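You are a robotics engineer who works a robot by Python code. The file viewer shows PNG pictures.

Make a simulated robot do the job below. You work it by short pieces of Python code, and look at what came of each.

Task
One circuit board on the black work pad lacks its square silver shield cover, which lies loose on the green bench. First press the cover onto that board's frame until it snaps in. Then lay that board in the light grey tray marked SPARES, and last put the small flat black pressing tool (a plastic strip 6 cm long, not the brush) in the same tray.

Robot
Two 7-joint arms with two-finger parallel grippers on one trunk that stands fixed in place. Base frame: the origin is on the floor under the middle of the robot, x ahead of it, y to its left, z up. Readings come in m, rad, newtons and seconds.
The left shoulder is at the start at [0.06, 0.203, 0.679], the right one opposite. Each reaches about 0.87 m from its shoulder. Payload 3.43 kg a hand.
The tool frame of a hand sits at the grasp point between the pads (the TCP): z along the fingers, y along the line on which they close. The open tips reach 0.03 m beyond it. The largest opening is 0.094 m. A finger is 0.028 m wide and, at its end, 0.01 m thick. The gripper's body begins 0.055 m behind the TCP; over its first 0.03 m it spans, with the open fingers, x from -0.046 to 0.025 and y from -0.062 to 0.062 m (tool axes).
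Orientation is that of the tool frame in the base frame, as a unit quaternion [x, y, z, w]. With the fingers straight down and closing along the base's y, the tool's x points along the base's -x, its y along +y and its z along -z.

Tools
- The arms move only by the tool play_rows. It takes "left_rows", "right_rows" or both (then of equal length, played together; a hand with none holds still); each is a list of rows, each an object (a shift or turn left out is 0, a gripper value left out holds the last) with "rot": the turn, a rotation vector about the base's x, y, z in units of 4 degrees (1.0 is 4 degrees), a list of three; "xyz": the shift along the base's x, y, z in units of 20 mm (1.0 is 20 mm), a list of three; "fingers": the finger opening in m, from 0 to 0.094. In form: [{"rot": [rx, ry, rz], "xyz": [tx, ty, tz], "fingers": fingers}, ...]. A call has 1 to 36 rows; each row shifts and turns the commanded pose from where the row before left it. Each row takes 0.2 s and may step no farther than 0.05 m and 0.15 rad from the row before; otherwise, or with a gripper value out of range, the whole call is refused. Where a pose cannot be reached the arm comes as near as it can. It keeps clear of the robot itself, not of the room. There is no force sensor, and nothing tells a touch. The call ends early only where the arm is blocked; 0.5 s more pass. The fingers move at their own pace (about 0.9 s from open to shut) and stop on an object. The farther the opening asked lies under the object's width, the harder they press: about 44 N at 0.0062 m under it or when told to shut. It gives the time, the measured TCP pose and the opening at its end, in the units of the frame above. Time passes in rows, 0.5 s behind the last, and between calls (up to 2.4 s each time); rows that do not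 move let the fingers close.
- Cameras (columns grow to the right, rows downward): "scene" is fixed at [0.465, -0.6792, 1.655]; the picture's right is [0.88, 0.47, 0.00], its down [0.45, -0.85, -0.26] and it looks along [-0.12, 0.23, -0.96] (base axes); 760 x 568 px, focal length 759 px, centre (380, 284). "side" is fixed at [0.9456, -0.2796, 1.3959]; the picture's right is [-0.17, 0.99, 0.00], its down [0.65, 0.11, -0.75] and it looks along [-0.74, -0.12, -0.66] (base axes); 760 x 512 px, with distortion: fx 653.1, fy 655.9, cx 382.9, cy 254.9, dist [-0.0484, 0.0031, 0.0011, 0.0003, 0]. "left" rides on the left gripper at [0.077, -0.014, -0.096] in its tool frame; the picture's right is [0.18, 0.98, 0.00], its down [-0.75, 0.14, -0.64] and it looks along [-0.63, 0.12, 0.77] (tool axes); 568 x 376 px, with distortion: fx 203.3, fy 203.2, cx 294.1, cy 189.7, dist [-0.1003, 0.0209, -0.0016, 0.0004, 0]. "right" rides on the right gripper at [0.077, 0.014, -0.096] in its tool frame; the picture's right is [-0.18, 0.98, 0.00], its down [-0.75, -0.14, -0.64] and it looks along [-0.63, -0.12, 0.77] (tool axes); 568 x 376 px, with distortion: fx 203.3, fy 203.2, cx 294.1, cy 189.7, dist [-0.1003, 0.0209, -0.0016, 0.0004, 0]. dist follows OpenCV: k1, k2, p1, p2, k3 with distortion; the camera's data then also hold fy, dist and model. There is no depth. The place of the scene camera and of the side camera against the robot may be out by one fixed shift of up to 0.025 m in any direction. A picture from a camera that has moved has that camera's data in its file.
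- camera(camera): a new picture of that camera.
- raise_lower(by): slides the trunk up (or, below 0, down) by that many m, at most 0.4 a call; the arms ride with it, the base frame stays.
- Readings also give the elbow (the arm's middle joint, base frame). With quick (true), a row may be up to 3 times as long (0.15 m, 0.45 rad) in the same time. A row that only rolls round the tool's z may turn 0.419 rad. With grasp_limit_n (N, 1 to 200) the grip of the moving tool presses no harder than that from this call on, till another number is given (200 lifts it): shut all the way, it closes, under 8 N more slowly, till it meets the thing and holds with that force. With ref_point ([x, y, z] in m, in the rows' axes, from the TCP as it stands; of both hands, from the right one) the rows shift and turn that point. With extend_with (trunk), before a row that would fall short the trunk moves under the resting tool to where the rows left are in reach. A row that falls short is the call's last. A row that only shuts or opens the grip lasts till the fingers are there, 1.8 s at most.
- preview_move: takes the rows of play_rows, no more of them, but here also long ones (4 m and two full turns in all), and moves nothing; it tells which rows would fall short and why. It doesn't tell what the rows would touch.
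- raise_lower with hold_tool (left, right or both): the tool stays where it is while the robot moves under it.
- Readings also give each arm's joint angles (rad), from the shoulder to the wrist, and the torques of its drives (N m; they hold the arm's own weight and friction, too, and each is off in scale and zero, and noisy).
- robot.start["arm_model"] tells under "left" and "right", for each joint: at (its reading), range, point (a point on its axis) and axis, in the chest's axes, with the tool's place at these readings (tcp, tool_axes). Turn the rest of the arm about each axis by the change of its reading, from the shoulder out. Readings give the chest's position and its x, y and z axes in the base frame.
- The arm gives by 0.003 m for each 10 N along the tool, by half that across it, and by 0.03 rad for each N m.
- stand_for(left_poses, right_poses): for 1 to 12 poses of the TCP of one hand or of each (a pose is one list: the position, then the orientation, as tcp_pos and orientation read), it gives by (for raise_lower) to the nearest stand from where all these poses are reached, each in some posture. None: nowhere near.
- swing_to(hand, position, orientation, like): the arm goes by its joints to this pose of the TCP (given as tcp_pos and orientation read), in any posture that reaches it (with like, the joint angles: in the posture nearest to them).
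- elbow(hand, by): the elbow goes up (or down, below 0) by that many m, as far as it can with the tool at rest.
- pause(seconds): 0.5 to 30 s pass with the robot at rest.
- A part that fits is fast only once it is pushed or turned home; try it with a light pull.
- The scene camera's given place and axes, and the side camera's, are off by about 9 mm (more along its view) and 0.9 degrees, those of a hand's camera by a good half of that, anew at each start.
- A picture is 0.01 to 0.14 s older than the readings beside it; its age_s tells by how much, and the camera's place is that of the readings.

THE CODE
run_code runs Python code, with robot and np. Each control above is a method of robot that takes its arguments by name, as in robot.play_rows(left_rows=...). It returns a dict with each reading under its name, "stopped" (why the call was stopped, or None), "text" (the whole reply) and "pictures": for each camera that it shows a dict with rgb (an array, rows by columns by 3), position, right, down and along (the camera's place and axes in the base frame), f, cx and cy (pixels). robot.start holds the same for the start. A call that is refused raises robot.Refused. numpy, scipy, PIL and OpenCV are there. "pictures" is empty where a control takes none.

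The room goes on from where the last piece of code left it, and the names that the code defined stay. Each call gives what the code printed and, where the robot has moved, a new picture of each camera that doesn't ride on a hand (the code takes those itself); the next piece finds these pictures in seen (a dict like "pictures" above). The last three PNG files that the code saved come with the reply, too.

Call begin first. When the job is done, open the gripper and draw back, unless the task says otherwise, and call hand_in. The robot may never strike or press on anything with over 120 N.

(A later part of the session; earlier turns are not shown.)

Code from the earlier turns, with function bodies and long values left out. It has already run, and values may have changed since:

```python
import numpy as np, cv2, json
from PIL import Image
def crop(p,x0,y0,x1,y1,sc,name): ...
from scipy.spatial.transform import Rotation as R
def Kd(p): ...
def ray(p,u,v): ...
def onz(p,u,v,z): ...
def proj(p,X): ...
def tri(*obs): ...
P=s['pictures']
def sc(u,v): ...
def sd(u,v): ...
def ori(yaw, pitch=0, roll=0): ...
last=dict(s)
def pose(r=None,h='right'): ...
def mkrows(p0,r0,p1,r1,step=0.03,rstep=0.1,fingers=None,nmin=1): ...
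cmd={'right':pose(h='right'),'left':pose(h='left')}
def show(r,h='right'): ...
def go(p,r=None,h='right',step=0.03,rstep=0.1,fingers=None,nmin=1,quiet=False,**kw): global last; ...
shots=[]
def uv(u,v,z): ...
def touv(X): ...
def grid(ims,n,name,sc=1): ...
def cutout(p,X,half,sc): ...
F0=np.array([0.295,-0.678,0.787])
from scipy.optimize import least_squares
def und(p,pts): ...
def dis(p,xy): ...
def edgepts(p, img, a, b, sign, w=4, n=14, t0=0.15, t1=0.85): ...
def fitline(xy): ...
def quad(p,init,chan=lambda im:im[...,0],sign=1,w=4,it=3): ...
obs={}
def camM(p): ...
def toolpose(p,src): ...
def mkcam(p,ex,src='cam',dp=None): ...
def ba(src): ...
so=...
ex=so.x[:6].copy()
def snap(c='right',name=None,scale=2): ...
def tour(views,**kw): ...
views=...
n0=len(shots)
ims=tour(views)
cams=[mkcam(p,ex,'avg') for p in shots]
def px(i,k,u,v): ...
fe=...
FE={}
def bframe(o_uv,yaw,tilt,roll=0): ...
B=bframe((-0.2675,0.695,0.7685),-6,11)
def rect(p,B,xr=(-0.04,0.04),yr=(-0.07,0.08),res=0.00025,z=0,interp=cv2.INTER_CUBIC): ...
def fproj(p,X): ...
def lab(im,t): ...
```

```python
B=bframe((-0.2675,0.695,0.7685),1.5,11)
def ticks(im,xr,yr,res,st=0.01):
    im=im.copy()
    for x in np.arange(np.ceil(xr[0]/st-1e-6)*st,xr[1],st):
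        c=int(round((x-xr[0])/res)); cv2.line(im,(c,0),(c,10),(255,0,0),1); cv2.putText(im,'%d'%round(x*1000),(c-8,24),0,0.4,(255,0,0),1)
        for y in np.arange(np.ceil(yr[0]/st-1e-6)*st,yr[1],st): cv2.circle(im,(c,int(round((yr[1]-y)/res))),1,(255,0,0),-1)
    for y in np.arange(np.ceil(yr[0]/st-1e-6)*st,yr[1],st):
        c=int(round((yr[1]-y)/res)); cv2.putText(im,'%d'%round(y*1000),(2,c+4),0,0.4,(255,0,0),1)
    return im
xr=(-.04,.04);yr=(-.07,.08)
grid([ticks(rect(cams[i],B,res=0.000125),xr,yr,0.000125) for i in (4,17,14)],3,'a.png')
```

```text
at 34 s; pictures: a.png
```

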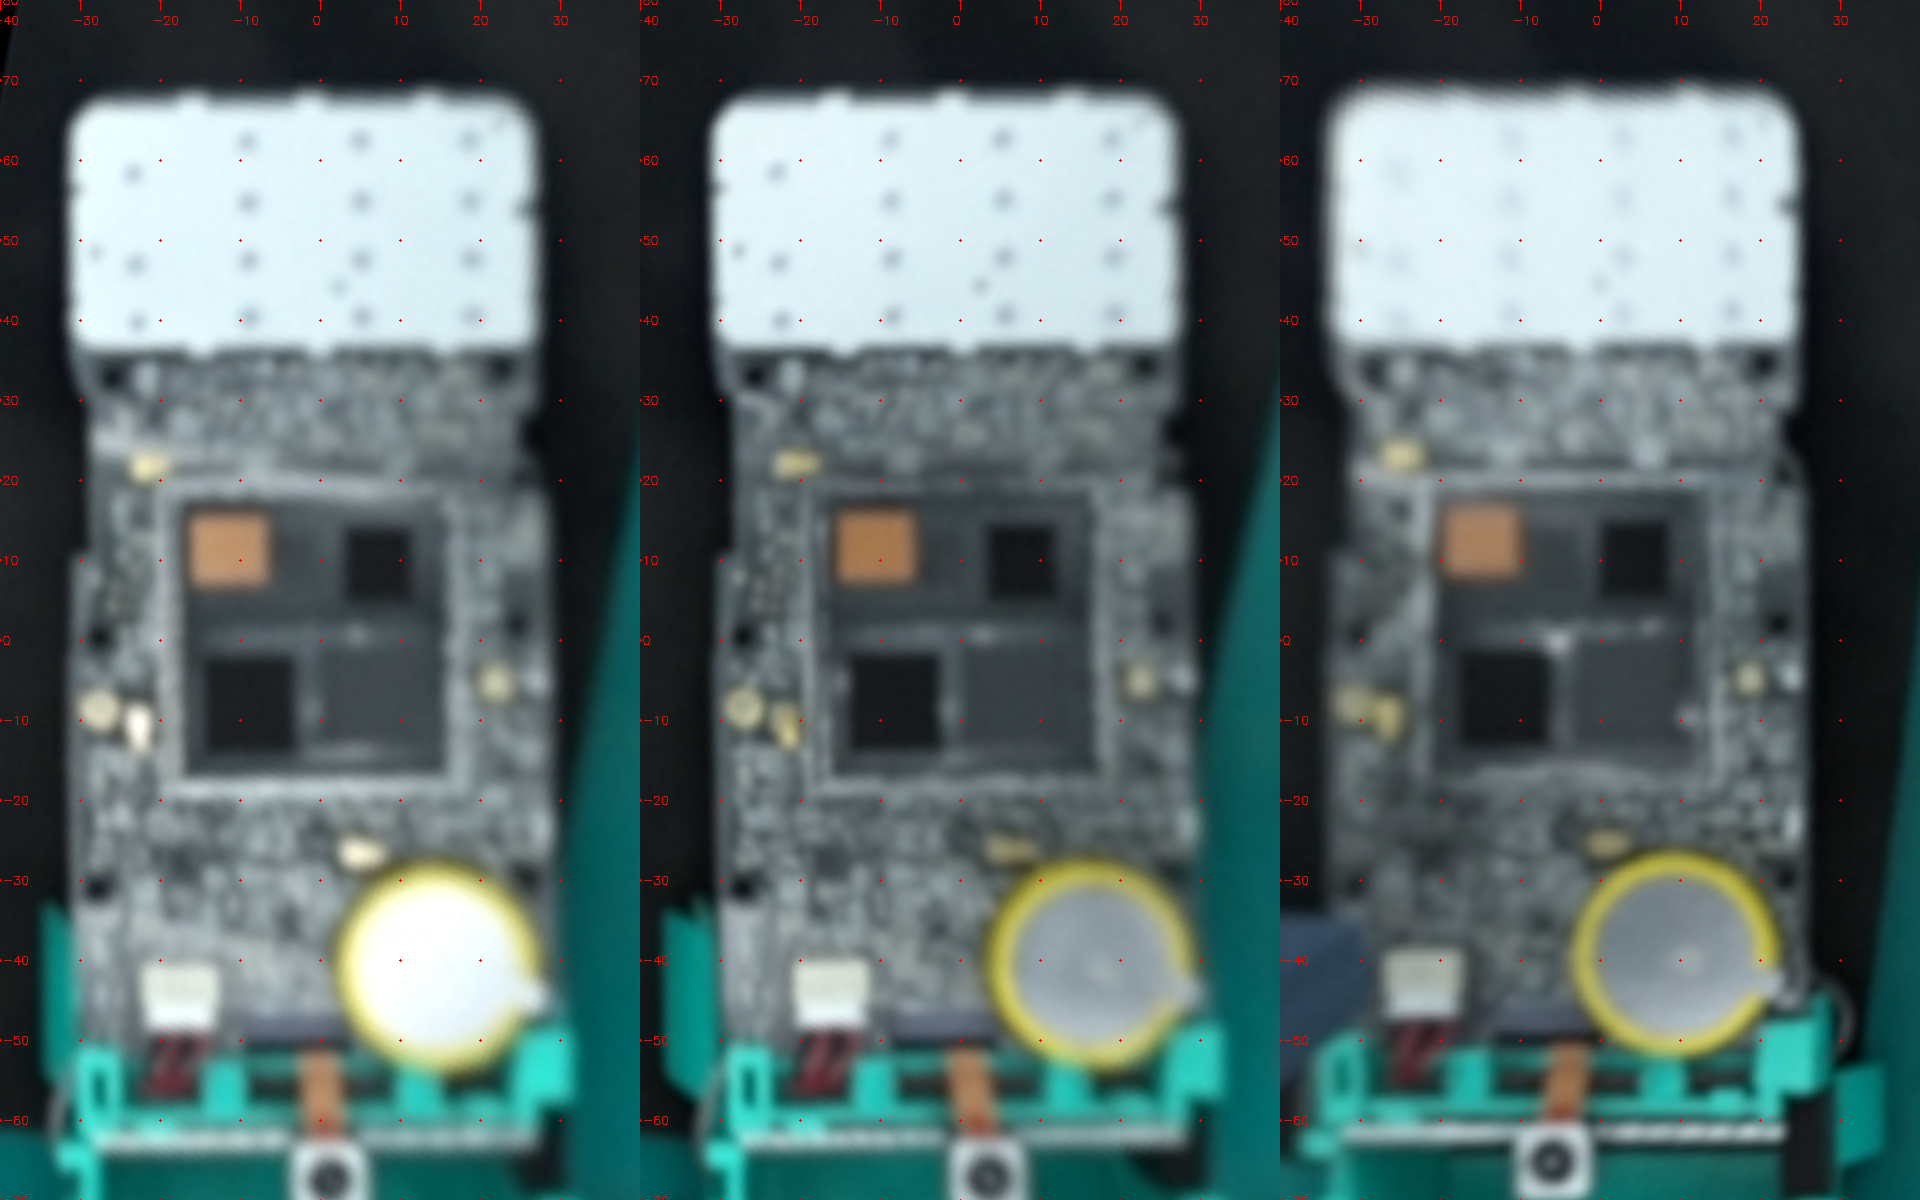

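```python
feats={'d%d'%k:(x,y,3) for k,(x,y) in enumerate([(-22.8,58.6),(-22.6,47.2),(-8.7,62.7),(-8.6,55),(-8.5,47.8),(-8.4,40.6),(5.3,62.8),(5.4,55.1),(5.5,47.9),(5.7,40.7),(18.9,62.7),(19.1,55.2),(19.3,47.9),(19.3,40.7)])}
feats.update(orange=(-10.5,11.6,6.5),chip1=(7.6,9.6,6.5),chip2=(-8.1,-7.7,7),gold=(22.6,-5,4),gold2=(-20.4,22.1,4),gold4=(-27,-8.4,3.5),coin=(16.3,-40.5,14),conn=(-16,-43.5,6),h1=(-25.7,33,4),h2=(23.3,34.5,4),h3=(-27.2,0.5,3),h4=(-27.3,-31,3.5),t1=(-10,28,6),t2=(10,28,6),t3=(-14,-29,7),t4=(-5,-36,6),t5=(23,-17,4.5),t6=(-24,9,4))
RES=0.0002; XR=(-.05,.05);YR=(-.075,.085)
def fmask():
    m=np.zeros((376,568),np.uint8)
    cv2.fillPoly(m,[np.array([(214,150),(235,148),(245,180),(238,240),(390,228),(366,165),(366,123),(388,123),(415,145),(482,205),(568,376),(100,376),(145,245)])],1); return m
FM=fmask()
def match(ref,im,x,y,h,srch=5,XR=XR,YR=YR):
    cx=(x/1000-XR[0])/RES; cy=(YR[1]-y/1000)/RES; hp=int(h/1000/RES); sp=int(srch/1000/RES); ix,iy=int(round(cx)),int(round(cy))
    T=ref[iy-hp:iy+hp+1,ix-hp:ix+hp+1]; W=im[iy-hp-sp:iy+hp+sp+1,ix-hp-sp:ix+hp+sp+1]
    c=cv2.matchTemplate(W,T,cv2.TM_CCOEFF_NORMED); j,i=np.unravel_index(c.argmax(),c.shape)
    if not(0<i<c.shape[1]-1 and 0<j<c.shape[0]-1): return None
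    dx=.5*(c[j,i-1]-c[j,i+1])/(c[j,i-1]-2*c[j,i]+c[j,i+1]); dy=.5*(c[j-1,i]-c[j+1,i])/(c[j-1,i]-2*c[j,i]+c[j+1,i])
    return x+(i+dx-sp)*RES*1000,y-(j+dy-sp)*RES*1000,c[j,i]
def rf(c,B,bl=1.5): return cv2.GaussianBlur(rect(c,B,XR,YR,RES).astype(np.float32),(0,0),bl)
REF=rf(cams[17],B,2.5)
def boardobs(c,B,tag='',mask=FM,srch=4,skip=(),thr=0.8):
    im=rf(c,B); out={}
    for n,(x,y,h) in feats.items():
        if n in skip: continue
        Xs=B[0]+B[1].apply(np.array([[x+a*(h+1),y+b*(h+1),0] for a in(-1,0,1) for b in(-1,0,1)])/1000); q=fproj(c,Xs)
        H,W=c['rgb'].shape[:2]
        if q.min()<1 or q[:,0].max()>W-2 or q[:,1].max()>H-2: continue
        if mask is not None and mask[q[:,1].astype(int),q[:,0].astype(int)].any(): continue
        m=match(REF,im,x,y,h,srch if n not in('coin','conn') else srch+5)
        if m and m[2]>thr: out[tag+n]=fproj(c,B[0]+B[1].apply([m[0]/1000,m[1]/1000,0]))[0]
    return out
for i,c in enumerate(cams):
    o=boardobs(c,B); print(i,len(o),end='; ')
    for n,q in o.items(): obs[(i,n)]=q
CX=so.x[6:].reshape(-1,3)
for i in (9,16):
    q=quad(shots[i],fproj(cams[i],CX))
    for k in range(4): obs[(i,'c%d'%k)]=q[k]
def BA(obs,ex0,sp=0.0005,sr=np.radians(0.07),spx=0.2,fixed={},verbose=True,fixex=False):
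    from scipy.sparse import lil_matrix
    ids=sorted({k[0] for k in obs}); nm=sorted({k[1] for k in obs}); cs={i:mkcam(shots[i],ex0,'avg') for i in ids}
    nm=[n for n in nm if sum((i,n) in obs for i in ids)>=2]
    X0=np.array([tri(*[(cs[i],*obs[(i,n)]) for i in ids if (i,n) in obs])[0] for n in nm])
    per={i:([k for k,n in enumerate(nm) if (i,n) in obs],np.array([obs[(i,n)] for n in nm if (i,n) in obs])) for i in ids}
    def f(x):
        e=x[:6];dp=x[6:6+6*len(ids)].reshape(-1,6);X=x[6+6*len(ids):].reshape(-1,3);out=[]
        for j,i in enumerate(ids):
            if len(per[i][0]): 
                r=((fproj(mkcam(shots[i],e,'avg',dp[j]),X[per[i][0]])-per[i][1])/spx).ravel()
                out.append(np.sign(r)*np.sqrt(4*np.log1p(r*r/4)))
        return np.r_[np.concatenate(out),(dp[:,:3]/sp).ravel(),(dp[:,3:]/sr).ravel(),e[:3]/0.005,e[3:]/0.01]
    so=least_squares(f,np.r_[ex0,np.zeros(6*len(ids)),X0.ravel()],x_scale=0.001,max_nfev=25)
    x=so.x; dp=dict(zip(ids,x[6:6+6*len(ids)].reshape(-1,6))); X=dict(zip(nm,x[6+6*len(ids):].reshape(-1,3)))
    cov=np.linalg.inv(so.jac.T@so.jac); sd=np.sqrt(np.diag(cov))
    print('\nex',x[:3]*1000,np.degrees(x[3:6]),'sd',sd[:3]*1000,np.degrees(sd[3:6]),'med px',np.median(np.abs(so.fun[:-6-6*len(ids)]))*spx,'dp sd',np.std(list(dp.values()),0)*[1e3,1e3,1e3,57.3,57.3,57.3])
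    return x[:6],dp,X
ex,DP,XX=BA(obs,ex)
for n,X in XX.items(): print(n,touv(X),np.round(B[1].inv().apply(X-B[0])*1000,2))
```

```text
0 17; 1 9; 2 28; 3 25; 4 29; 5 25; 6 21; 7 26; 8 25; 9 28; 10 27; 11 11; 12 4; 13 23; 14 22; 15 25; 16 28; 17 32; 18 25; 
ex [-0.5731 -4.3673 -0.291 ] [ 0.0573 -0.7366 -0.0792] sd [0.34   0.2973 0.7757] [0.0702 0.0625 0.1227] med px 0.07342895959207235 dp sd [0.4627 0.3337 0.4941 0.0194 0.0206 0.0443]
c0 [-0.1982  0.6005  0.7527] [71.75 94.    2.14]
c1 [-0.161   0.6004  0.7521] [108.98  93.23   1.47]
c2 [-0.1611  0.6393  0.7532] [107.86  54.83  -4.93]
c3 [-0.198   0.6396  0.7525] [70.88 55.66 -5.46]
chip1 [-0.2615  0.6859  0.7667] [ 6.23  9.14 -0.05]
chip2 [-0.2776  0.7032  0.7711] [-10.32  -8.23   1.02]
coin [-0.2538  0.7334  0.7809] [ 12.71 -40.45   4.77]
conn [-0.2855  0.7376  0.7805] [-19.09 -43.65   3.75]
d0 [-0.2934  0.6376  0.7563] [-24.39  59.33  -0.9 ]
d1 [-0.293   0.649   0.7587] [-24.27  47.68  -0.72]
d10 [-0.2509  0.6324  0.7555] [18.27 63.53 -0.91]
d11 [-0.2504  0.64    0.7571] [18.52 55.75 -0.79]
d12 [-0.2502  0.6473  0.7586] [18.52 48.29 -0.66]
d13 [-0.2501  0.6547  0.7602] [18.45 40.67 -0.5 ]
d2 [-0.2792  0.6332  0.7554] [-10.03  63.43  -1.01]
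d3 [-0.2789  0.6409  0.7571] [-9.98 55.61 -0.83]
d4 [-0.2787  0.648   0.7586] [-9.97 48.26 -0.74]
d5 [-0.2784  0.6552  0.7602] [-9.86 40.88 -0.5 ]
d6 [-0.2647  0.6328  0.7554] [ 4.4  63.5  -0.97]
d7 [-0.2645  0.6405  0.7571] [ 4.41 55.62 -0.81]
d8 [-0.2643  0.6477  0.7586] [ 4.44 48.24 -0.71]
d9 [-0.264   0.6549  0.7602] [ 4.51 40.86 -0.5 ]
gold [-0.2464  0.7     0.7706] [20.97 -5.83  0.99]
gold2 [-0.2903  0.6739  0.7658] [-22.21  21.81   1.46]
gold4 [-0.2968  0.7043  0.7704] [-29.49  -8.72   0.19]
h1 [-0.296   0.6633  0.7616] [-27.67  33.15  -0.57]
h2 [-0.2458  0.6606  0.7613] [22.64 34.56 -0.66]
h3 [-0.2969  0.6955  0.7681] [-29.36   0.31  -0.34]
h4 [-0.2964  0.7271  0.7749] [-29.76 -31.98   0.34]
orange [-0.2804  0.6841  0.7679] [-12.65  11.14   1.52]
t1 [-0.2801  0.6679  0.7635] [-11.85  27.86   0.3 ]
t2 [-0.2599  0.6674  0.764 ] [ 8.3  27.72  0.75]
t3 [-0.2834  0.7242  0.7754] [-16.64 -29.56   1.24]
t4 [-0.2738  0.7311  0.7762] [ -7.26 -36.71   0.69]
t5 [-0.2456  0.7118  0.7727] [ 21.48 -17.85   0.86]
t6 [-0.2938  0.687   0.7666] [-26.11   8.91  -0.21]
at 34 s; pictures: none, as the robot has not moved
```

```python
cams=[mkcam(p,ex,'avg',DP.get(i)) for i,p in enumerate(shots)]
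def plane(X):
    X=np.array(X);c=X.mean(0);n=np.linalg.svd(X-c)[2][2];n*=np.sign(n[2]);return c,n,(X-c)@n
for nm_ in (['d%d'%k for k in range(14)],['h1','h2','h3','h4'],['d%d'%k for k in range(14)]+['h1','h2','h3','h4']):
    c_,n_,e_=plane([XX[n] for n in nm_]); print(np.degrees(touv(n_)[:2]),np.round(e_*1000,2))
# board axes from the dots + holes
by=np.mean([XX['d2']-XX['d5'],XX['d6']-XX['d9'],XX['d10']-XX['d13']],0); bx=np.mean([XX['d%d'%(10+k)]-XX['d%d'%(2+k)] for k in range(4)],0)
print(touv(bx/np.linalg.norm(bx)),touv(by/np.linalg.norm(by)))
bz=n_; bx-=bz*(bx@bz); bx/=np.linalg.norm(bx)
Rb=R.from_matrix(np.c_[bx,np.cross(bz,bx),bz]); o=B[0]+B[1].apply([-0.0028,0.0003,0]); o-=bz*((o-c_)@bz)
B1=(o,Rb); print(touv(o),(R.from_euler('z',-45,degrees=True)*Rb).as_euler('ZXY',degrees=True))
xr=(-.03,.03);yr=(-.03,.03)
grid([lab(ticks(rect(cams[i],B1,xr,yr,res=0.000125,z=0.0015),xr,yr,0.000125),i) for i in (2,3,4,10,11,12,13,14,15,16,17,18)],4,'a.png')
Bm=bframe((-0.395,0.668,0.7685),27,11.7)
xr=(-.05,.05);yr=(-.075,.085)
grid([lab(ticks(rect(cams[i],Bm,xr,yr,res=0.0003),xr,yr,0.0003),i) for i in (2,3,7,9,10,11,12,13,14,18)],5,'b.png')
```

```text
[ -0.4149 -12.0179] [ 0.03 -0.02 -0.02  0.01 -0.05  0.05 -0.01 -0.   -0.04  0.02  0.04  0.
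 -0.02 -0.  ]
[ -0.3186 -11.7169] [ 0.08 -0.   -0.15  0.08]
[ -0.4079 -11.656 ] [ 0.01  0.03 -0.07  0.01 -0.    0.14 -0.06 -0.    0.01  0.11 -0.02 -0.
  0.03  0.09  0.   -0.16 -0.19  0.08]
[ 0.9996 -0.0271  0.0019] [-0.0324 -0.977  -0.2108]
[-0.2703  0.6948  0.7683] [  1.5321 -11.7448  -0.0961]
at 34 s; pictures: a.png, b.png
```

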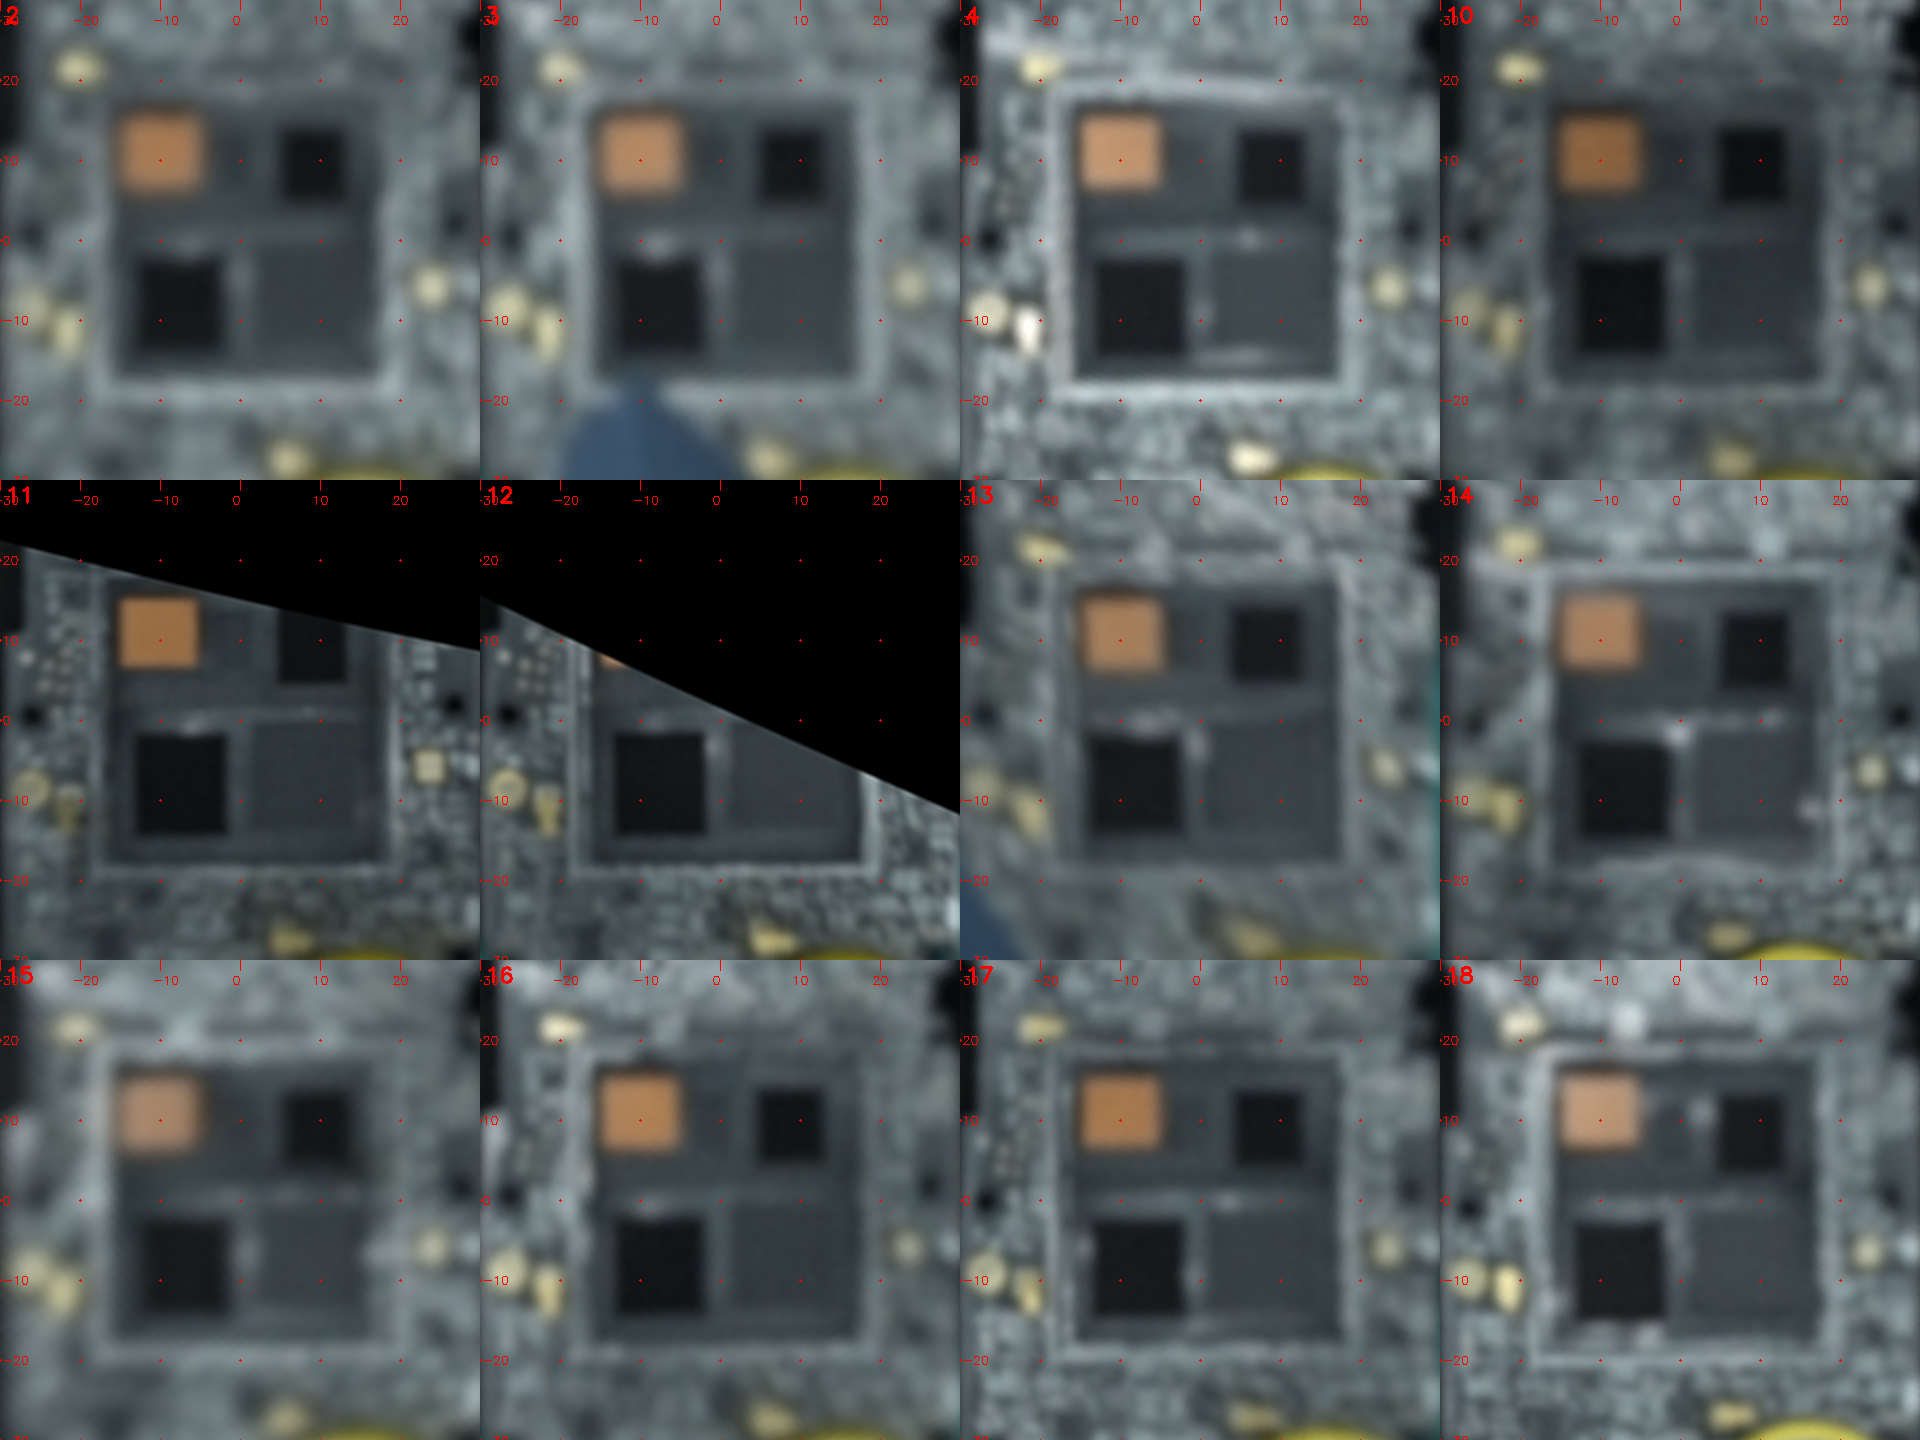

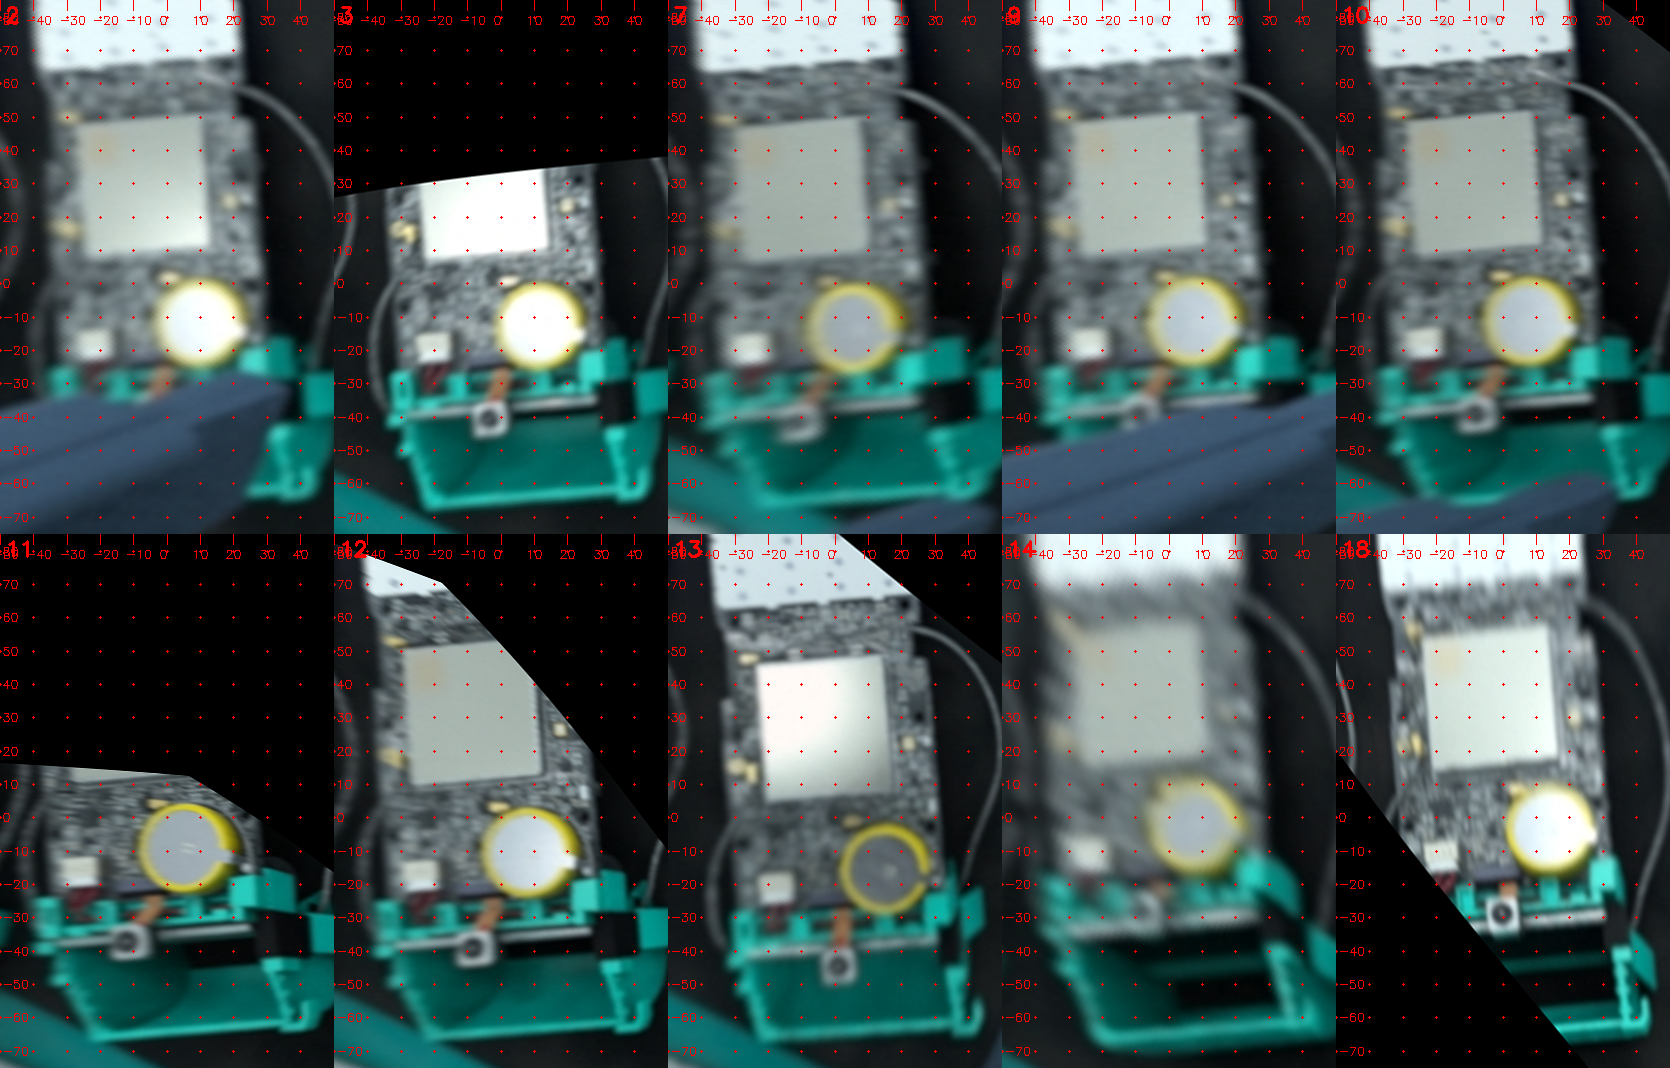

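```python
om=Bm[0]+Bm[1].apply([-0.004,0.030,0.004]); print(touv(om))
Bm=bframe(touv(om),30.5,11.7)
u0,v0,_=touv(om)
views=[(uv(u0+0.02,v0,0.845),ori(45,-5,-8)),
       (uv(u0+0.03,v0+0.01,0.845),ori(0,-10)),
       (uv(u0,v0+0.025,0.845),ori(-45,-12)),
       (uv(u0-0.01,v0+0.01,0.845),ori(-90,-8,8)),
       (uv(u0-0.01,v0-0.01,0.845),ori(-135,0,10)),
       ]
n0=len(shots);ims=tour(views);print(n0,len(shots))
cams=[mkcam(p,ex,'avg',DP.get(i)) for i,p in enumerate(shots)]
xr=(-.05,.05);yr=(-.075,.085)
grid([lab(ticks(rect(cams[i],Bm,xr,yr,res=0.0003),xr,yr,0.0003),i) for i in [10,13,18]+list(range(n0,len(shots)))],4,'b.png')
```

```text
[-0.4123  0.6429  0.7663]
right hand would fall short: row 7, 8, 9, 10 (row 7: joint 6 at its end (1 is at the shoulder); short by 0.011 m and 0.105 rad; no clear posture reaches the last pose from here; it does with the tool turned by [-0.367, -0.367, -0.052] rad about the base axes; with extend_with the robot looks for a place from which the rows are in reach)
t 37.4 pos [ 0.1927 -0.7293  0.8462] err_mm [1.3 2.7 1.2] rerr [ 0.38 -0.21 -0.43] gap 0.0938 stop None tq [-0.98, -18.23, 0.81, -6.44, 0.09, 0.05, 0.02]
t 39.0 pos [ 0.1795 -0.7633  0.8468] err_mm [-1.3  0.5  1.8] rerr [ 0.01 -0.08 -0.44] gap 0.0938 stop None tq [-0.16, -18.72, 0.71, -6.47, 0.19, -0.2, 0.04]
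t 40.8 pos [ 0.163  -0.7585  0.8471] err_mm [-0.1  1.8  2.1] rerr [-0.15  0.1  -0.41] gap 0.0938 stop None tq [-0.57, -18.79, 0.53, -6.25, -0.08, -0.11, -0.02]
right hand would fall short: row 3, 4, 5, 6 (row 3: joint 6 at its end (1 is at the shoulder); short by 0.003 m and 0.14 rad; no clear posture reaches the last pose from here; it does with the tool turned by [-0.367, -0.367, 0.0] rad about the base axes; with extend_with the robot looks for a place from which the rows are in reach)
19 22
at 41 s; pictures: scene, side, b.png
```

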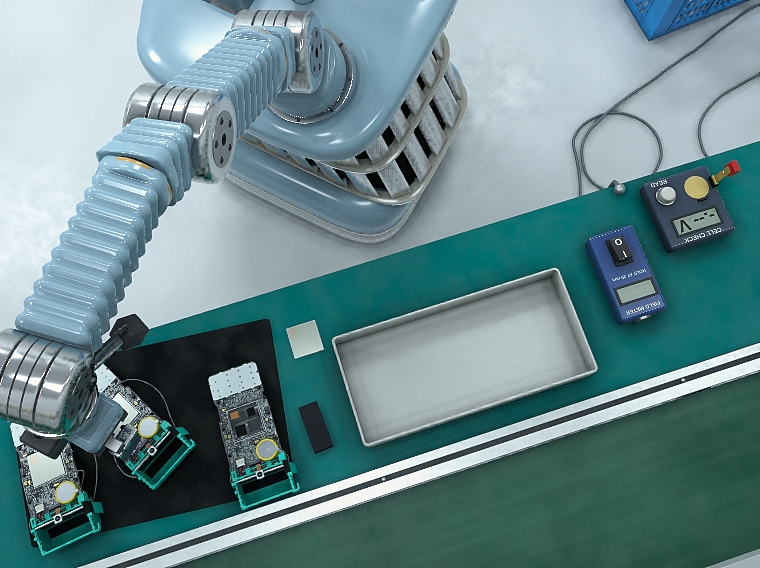

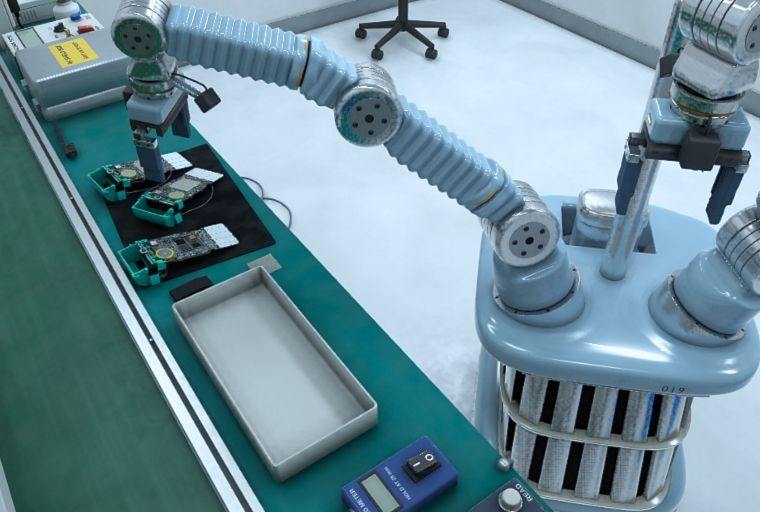

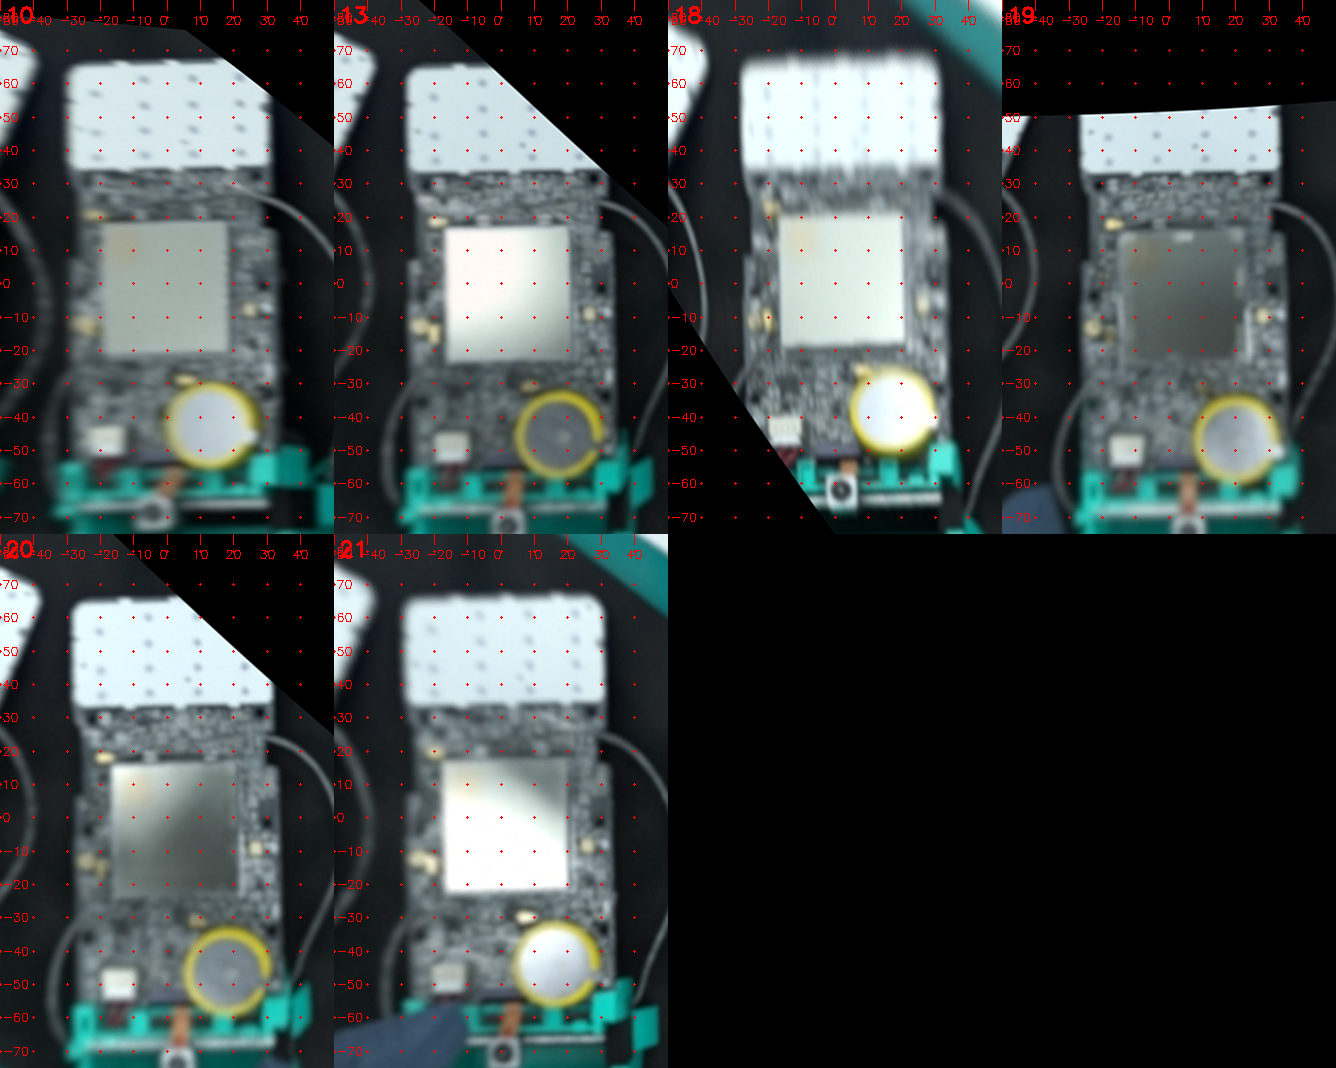

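```python
MOD={n:B1[1].inv().apply(X-B1[0]) for n,X in XX.items() if n in feats}
REF=rf(cams[17],B1,2.5)
def toplane(c,X,Bf):
    o=c['position'];d=X-o;n=Bf[1].apply([0,0,1]);P_=o+d*((Bf[0]-o)@n)/(d@n);return Bf[1].inv().apply(P_-Bf[0])
for n in MOD:
    q=toplane(cams[17],XX[n],B1)*1000; feats[n]=(q[0],q[1],feats[n][2])
INNER=('orange','chip1','chip2')
def pnp(c,Bf,mask=FM,skip=(),srch=5,it=2,thr=0.75,prior=True):
    for k in range(it):
        o=boardobs(c,Bf,mask=mask,srch=srch if k==0 else 2.5,skip=skip,thr=thr); nm=list(o); M=np.array([MOD[n] for n in nm]); Q=np.array([o[n] for n in nm]); B_=Bf
        def f(x): return np.r_[(fproj(c,B_[0]+x[:3]+(R.from_rotvec(x[3:])*B_[1]).apply(M))-Q).ravel(),x[3:]*(5 if prior else 0.1)]
        so=least_squares(f,np.zeros(6),loss='soft_l1',f_scale=0.15,x_scale=0.001)
        Bf=(B_[0]+so.x[:3],R.from_rotvec(so.x[3:])*B_[1])
    return Bf,len(nm),np.median(np.abs(so.fun[:-3]))
def inframe(c,Bf):
    q=dict(c);ri=Bf[1].inv()
    q.update(position=ri.apply(c['position']-Bf[0]),right=ri.apply(c['right']),down=ri.apply(c['down']),along=ri.apply(c['along']));return q
def desc(Bf): return np.r_[touv(Bf[0])*1000,(R.from_euler('z',-45,degrees=True)*Bf[1]).as_euler('ZXY',degrees=True)].round(2)
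Bm2=(Bm[0]+Bm[1].apply([0.002,-0.002,0.001]),Bm[1]*R.from_euler('z',1,degrees=True))
CQ=np.array([[-18.5,19.5,0],[18.5,19.5,0],[18.5,-19.5,0],[-18.5,-19.5,0]])/1000
I=(np.zeros(3),R.identity())
ob=[];vis=[]
for i in (9,10,13,18,19,20,21):
    Bf,n,e=pnp(cams[i],Bm2,skip=INNER); print(i,desc(Bf),n,e)
    cb=inframe(cams[i],Bf)
    try:
        q=quad(cb,fproj(cb,CQ+[0.0007,0,0.002]),chan=lambda im:im.mean(2),w=2.5)
        print('   ',np.round([onz(cb,*a,0.002)[:2]*1000 for a in q],1).tolist(), (cb['position']*1000).round())
        if i not in (19,20): ob.append((cb,q))
    except Exception as e: print(e)
    vis.append(lab(ticks(rect(cb,I,(-.03,.03),(-.03,.03),res=0.000125,z=0.002),(-.03,.03),(-.03,.03),0.000125),i))
for k in range(4):
    X,e=tri(*[(c,*q[k]) for c,q in ob]); print(X*1000,e)
grid(vis,4,'a.png')
```

```text
9 [-408.14  643.52  768.65   31.62  -11.93    0.17] 22 0.15026691568304784
    [[-23.1, 19.1], [18.6, 19.6], [18.1, -19.1], [-16.3, -19.8]] [175. -72. 163.]
10 [-408.48  643.63  768.4    31.45  -11.6     0.2 ] 21 0.09749000299471078
    [[-19.0, 19.3], [18.6, 19.5], [18.2, -18.7], [-17.8, -19.3]] [152. -68. 151.]
13 [-408.21  643.83  768.03   31.26  -11.53    1.41] 15 0.17067680358275084
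    [[-18.1, 19.7], [18.4, 19.9], [17.9, -19.6], [-17.7, -19.6]] [ 58.   2. 162.]
18 [-408.51  643.52  768.15   31.66  -12.11    0.03] 18 0.15650485800367164
    [[-18.0, 19.2], [18.4, 19.8], [18.4, -19.2], [-17.7, -19.3]] [  56. -171.  141.]
19 [-407.34  643.4   768.39   31.14  -11.94   -0.06] 21 0.13530974124977035
    [[-18.7, 19.4], [18.4, 19.7], [21.7, -22.3], [-18.9, -20.7]] [  7.  35. 171.]
20 [-408.31  643.87  768.33   31.28  -11.2     0.53] 20 0.09661736049463343
    [[-18.3, 19.4], [20.1, 19.9], [21.3, -20.3], [-18.4, -20.0]] [ 42.  26. 166.]
21 [-408.81  643.86  767.79   31.56  -11.53    0.71] 23 0.12903365991230942
    [[-18.3, 18.9], [18.7, 19.5], [17.6, -19.2], [-17.8, -20.1]] [ 75. -35. 159.]
[-17.8396  18.3673   3.6277] [0.0023, 0.0005, 0.0013, 0.0009, 0.0005]
[18.4681 19.7215  1.8883] [0.0, 0.0001, 0.0002, 0.0002, 0.0002]
[ 18.1247 -19.1731   2.1771] [0.0001, 0.0005, 0.0004, 0.0004, 0.0004]
[-17.608  -19.5921   1.8522] [0.0007, 0.0004, 0.0001, 0.0003, 0.0005]
at 41 s; pictures: a.png
```

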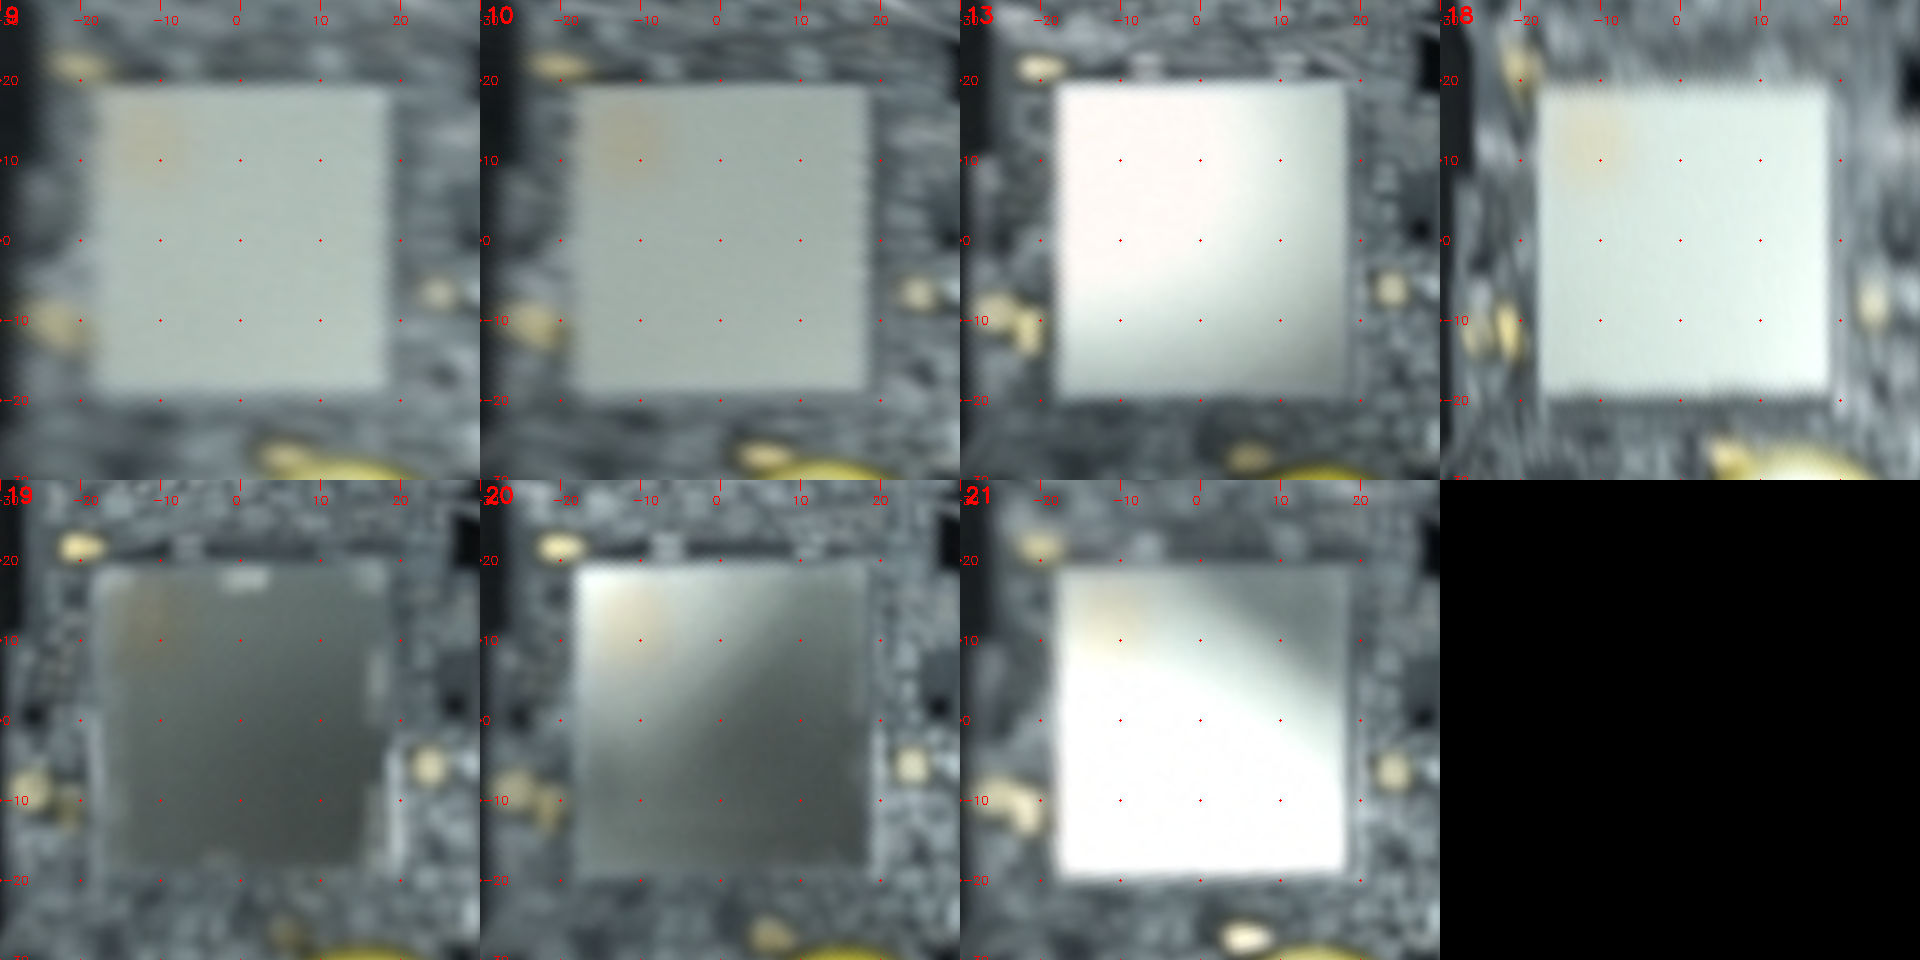

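```python
CX=np.array([XX['c%d'%k] for k in range(4)])
def movecam(p,x,about):
    q=dict(p);r=R.from_rotvec(x[3:])
    q.update(position=p['position']+x[:3],right=r.apply(p['right']),down=r.apply(p['down']),along=r.apply(p['along']));return q
Bmid=bframe((-0.4084,0.6437,0.7682),31.45,11.7,0.2)
FIX={}
for nm_,cov in (('scene',[(425,155),(540,120),(577,238),(462,275)]),('side',None)):
    p=P[nm_]; f_=sc if nm_=='scene' else sd
    man={'scene':dict(c0=(425,155),c1=(540,120),c3=(462,275),coin=(346,638),orange=(216,501)),'side':dict(c0=(803,495),c1=(847,548),c3=(708,537),coin=(380,492),orange=(488,429))}[nm_]
    Xs=[XX[n] for n in man]; Q=[np.array(f_(*man[n])[1:])-0.375 for n in man]
    if nm_=='scene': Xs.append(Bmid[0]+Bmid[1].apply(MOD['coin'])); Q.append(np.array([740,388])/5+[0,350]-.4)
    else: Xs.append(Bmid[0]+Bmid[1].apply(MOD['coin'])); Q.append(np.array(sd(425,260)[1:])-.375)
    def fit(Xs,Q,w):
        so=least_squares(lambda x:np.r_[(fproj(movecam(p,x,0),np.array(Xs))-np.array(Q)).ravel()/w,x[:3]/0.02,x[3:]/0.015],np.zeros(6),x_scale=0.001,loss='soft_l1')
        print(nm_,so.x[:3]*1000,np.degrees(so.x[3:]),np.median(np.abs(so.fun[:-6]))*w,len(Xs)); return so.x
    x=fit(Xs,Q,0.5); c=movecam(p,x,0)
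    Xs=[];Q=[]
    for Bf,sk in((B1,()),(Bmid,INNER)):
        o=boardobs(c,Bf,mask=None,srch=2.5,skip=sk,thr=0.7)
        for n in o: Xs.append(Bf[0]+Bf[1].apply(MOD[n]));Q.append(o[n])
    if nm_=='scene':
        q=quad(c,fproj(c,CX),w=2.5); Xs+=list(CX);Q+=list(q)
    x=fit(Xs,Q,0.2); FIX[nm_]=x
def fixed(nm_,p=None): return movecam(p if p is not None else robot.camera(camera=nm_)['pictures'][nm_],FIX[nm_],0)
S0=fixed('scene',P['scene']);D0=fixed('side',P['side'])
for n,a,b in [('tray',(613,195),(765,545)),('tray2',(745,625),(412,700)),('tool',(541,655),(398,650)),('pad',(356,116),(822,452))]:
    X,e=tri((S0,*(np.array(sc(*a)[1:])-.375)),(D0,*(np.array(sd(*b)[1:])-.375)));print(n,touv(X),e)
for a,b in (((557,269),(377,404)),((597,371),(274,467))):
    X,e=tri((S0,*a),(D0,*b));print(touv(X),e)
# top views in bench coordinates: x=u, y=-v
W=lambda z:(np.array([0,0,z]),R.from_euler('z',45,degrees=True))
xr=(-.24,-.10);yr=(-.78,-.58)
grid([lab(ticks(rect(c,W(z),xr,yr,res=0.0003),xr,yr,0.0003),z) for z in (0.7525,0.785) for c in (S0,cams[9],cams[6],cams[4])],4,'a.png')
```

```text
scene [10.3411  1.0688 -8.6384] [-0.113   0.1764 -0.3917] 0.3928193485882048 6
scene [11.9043  0.8767 -7.4328] [-0.1556  0.2556 -0.6115] 0.10538425008428476 51
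side [ 11.7248  -1.0669 -13.8911] [-0.0171 -0.1728  0.336 ] 0.2788049578221887 6
side [  9.412    5.8466 -14.4155] [-0.4833 -0.3613  0.4399] 0.12175880244576831 36
tray [-0.1466  0.6365  0.7847] [0.0002, 0.0002]
tray2 [-0.1467  0.7633  0.7855] [0.0011, 0.0011]
tool [-0.2053  0.7521  0.754 ] [0.0006, 0.0006]
pad [-0.2137  0.5831  0.7525] [0.0001, 0.0001]
[0.1293 0.6374 0.7878] [0.0011, 0.0011]
[0.1296 0.7643 0.7841] [0.0007, 0.0007]
at 41 s; pictures: a.png
```

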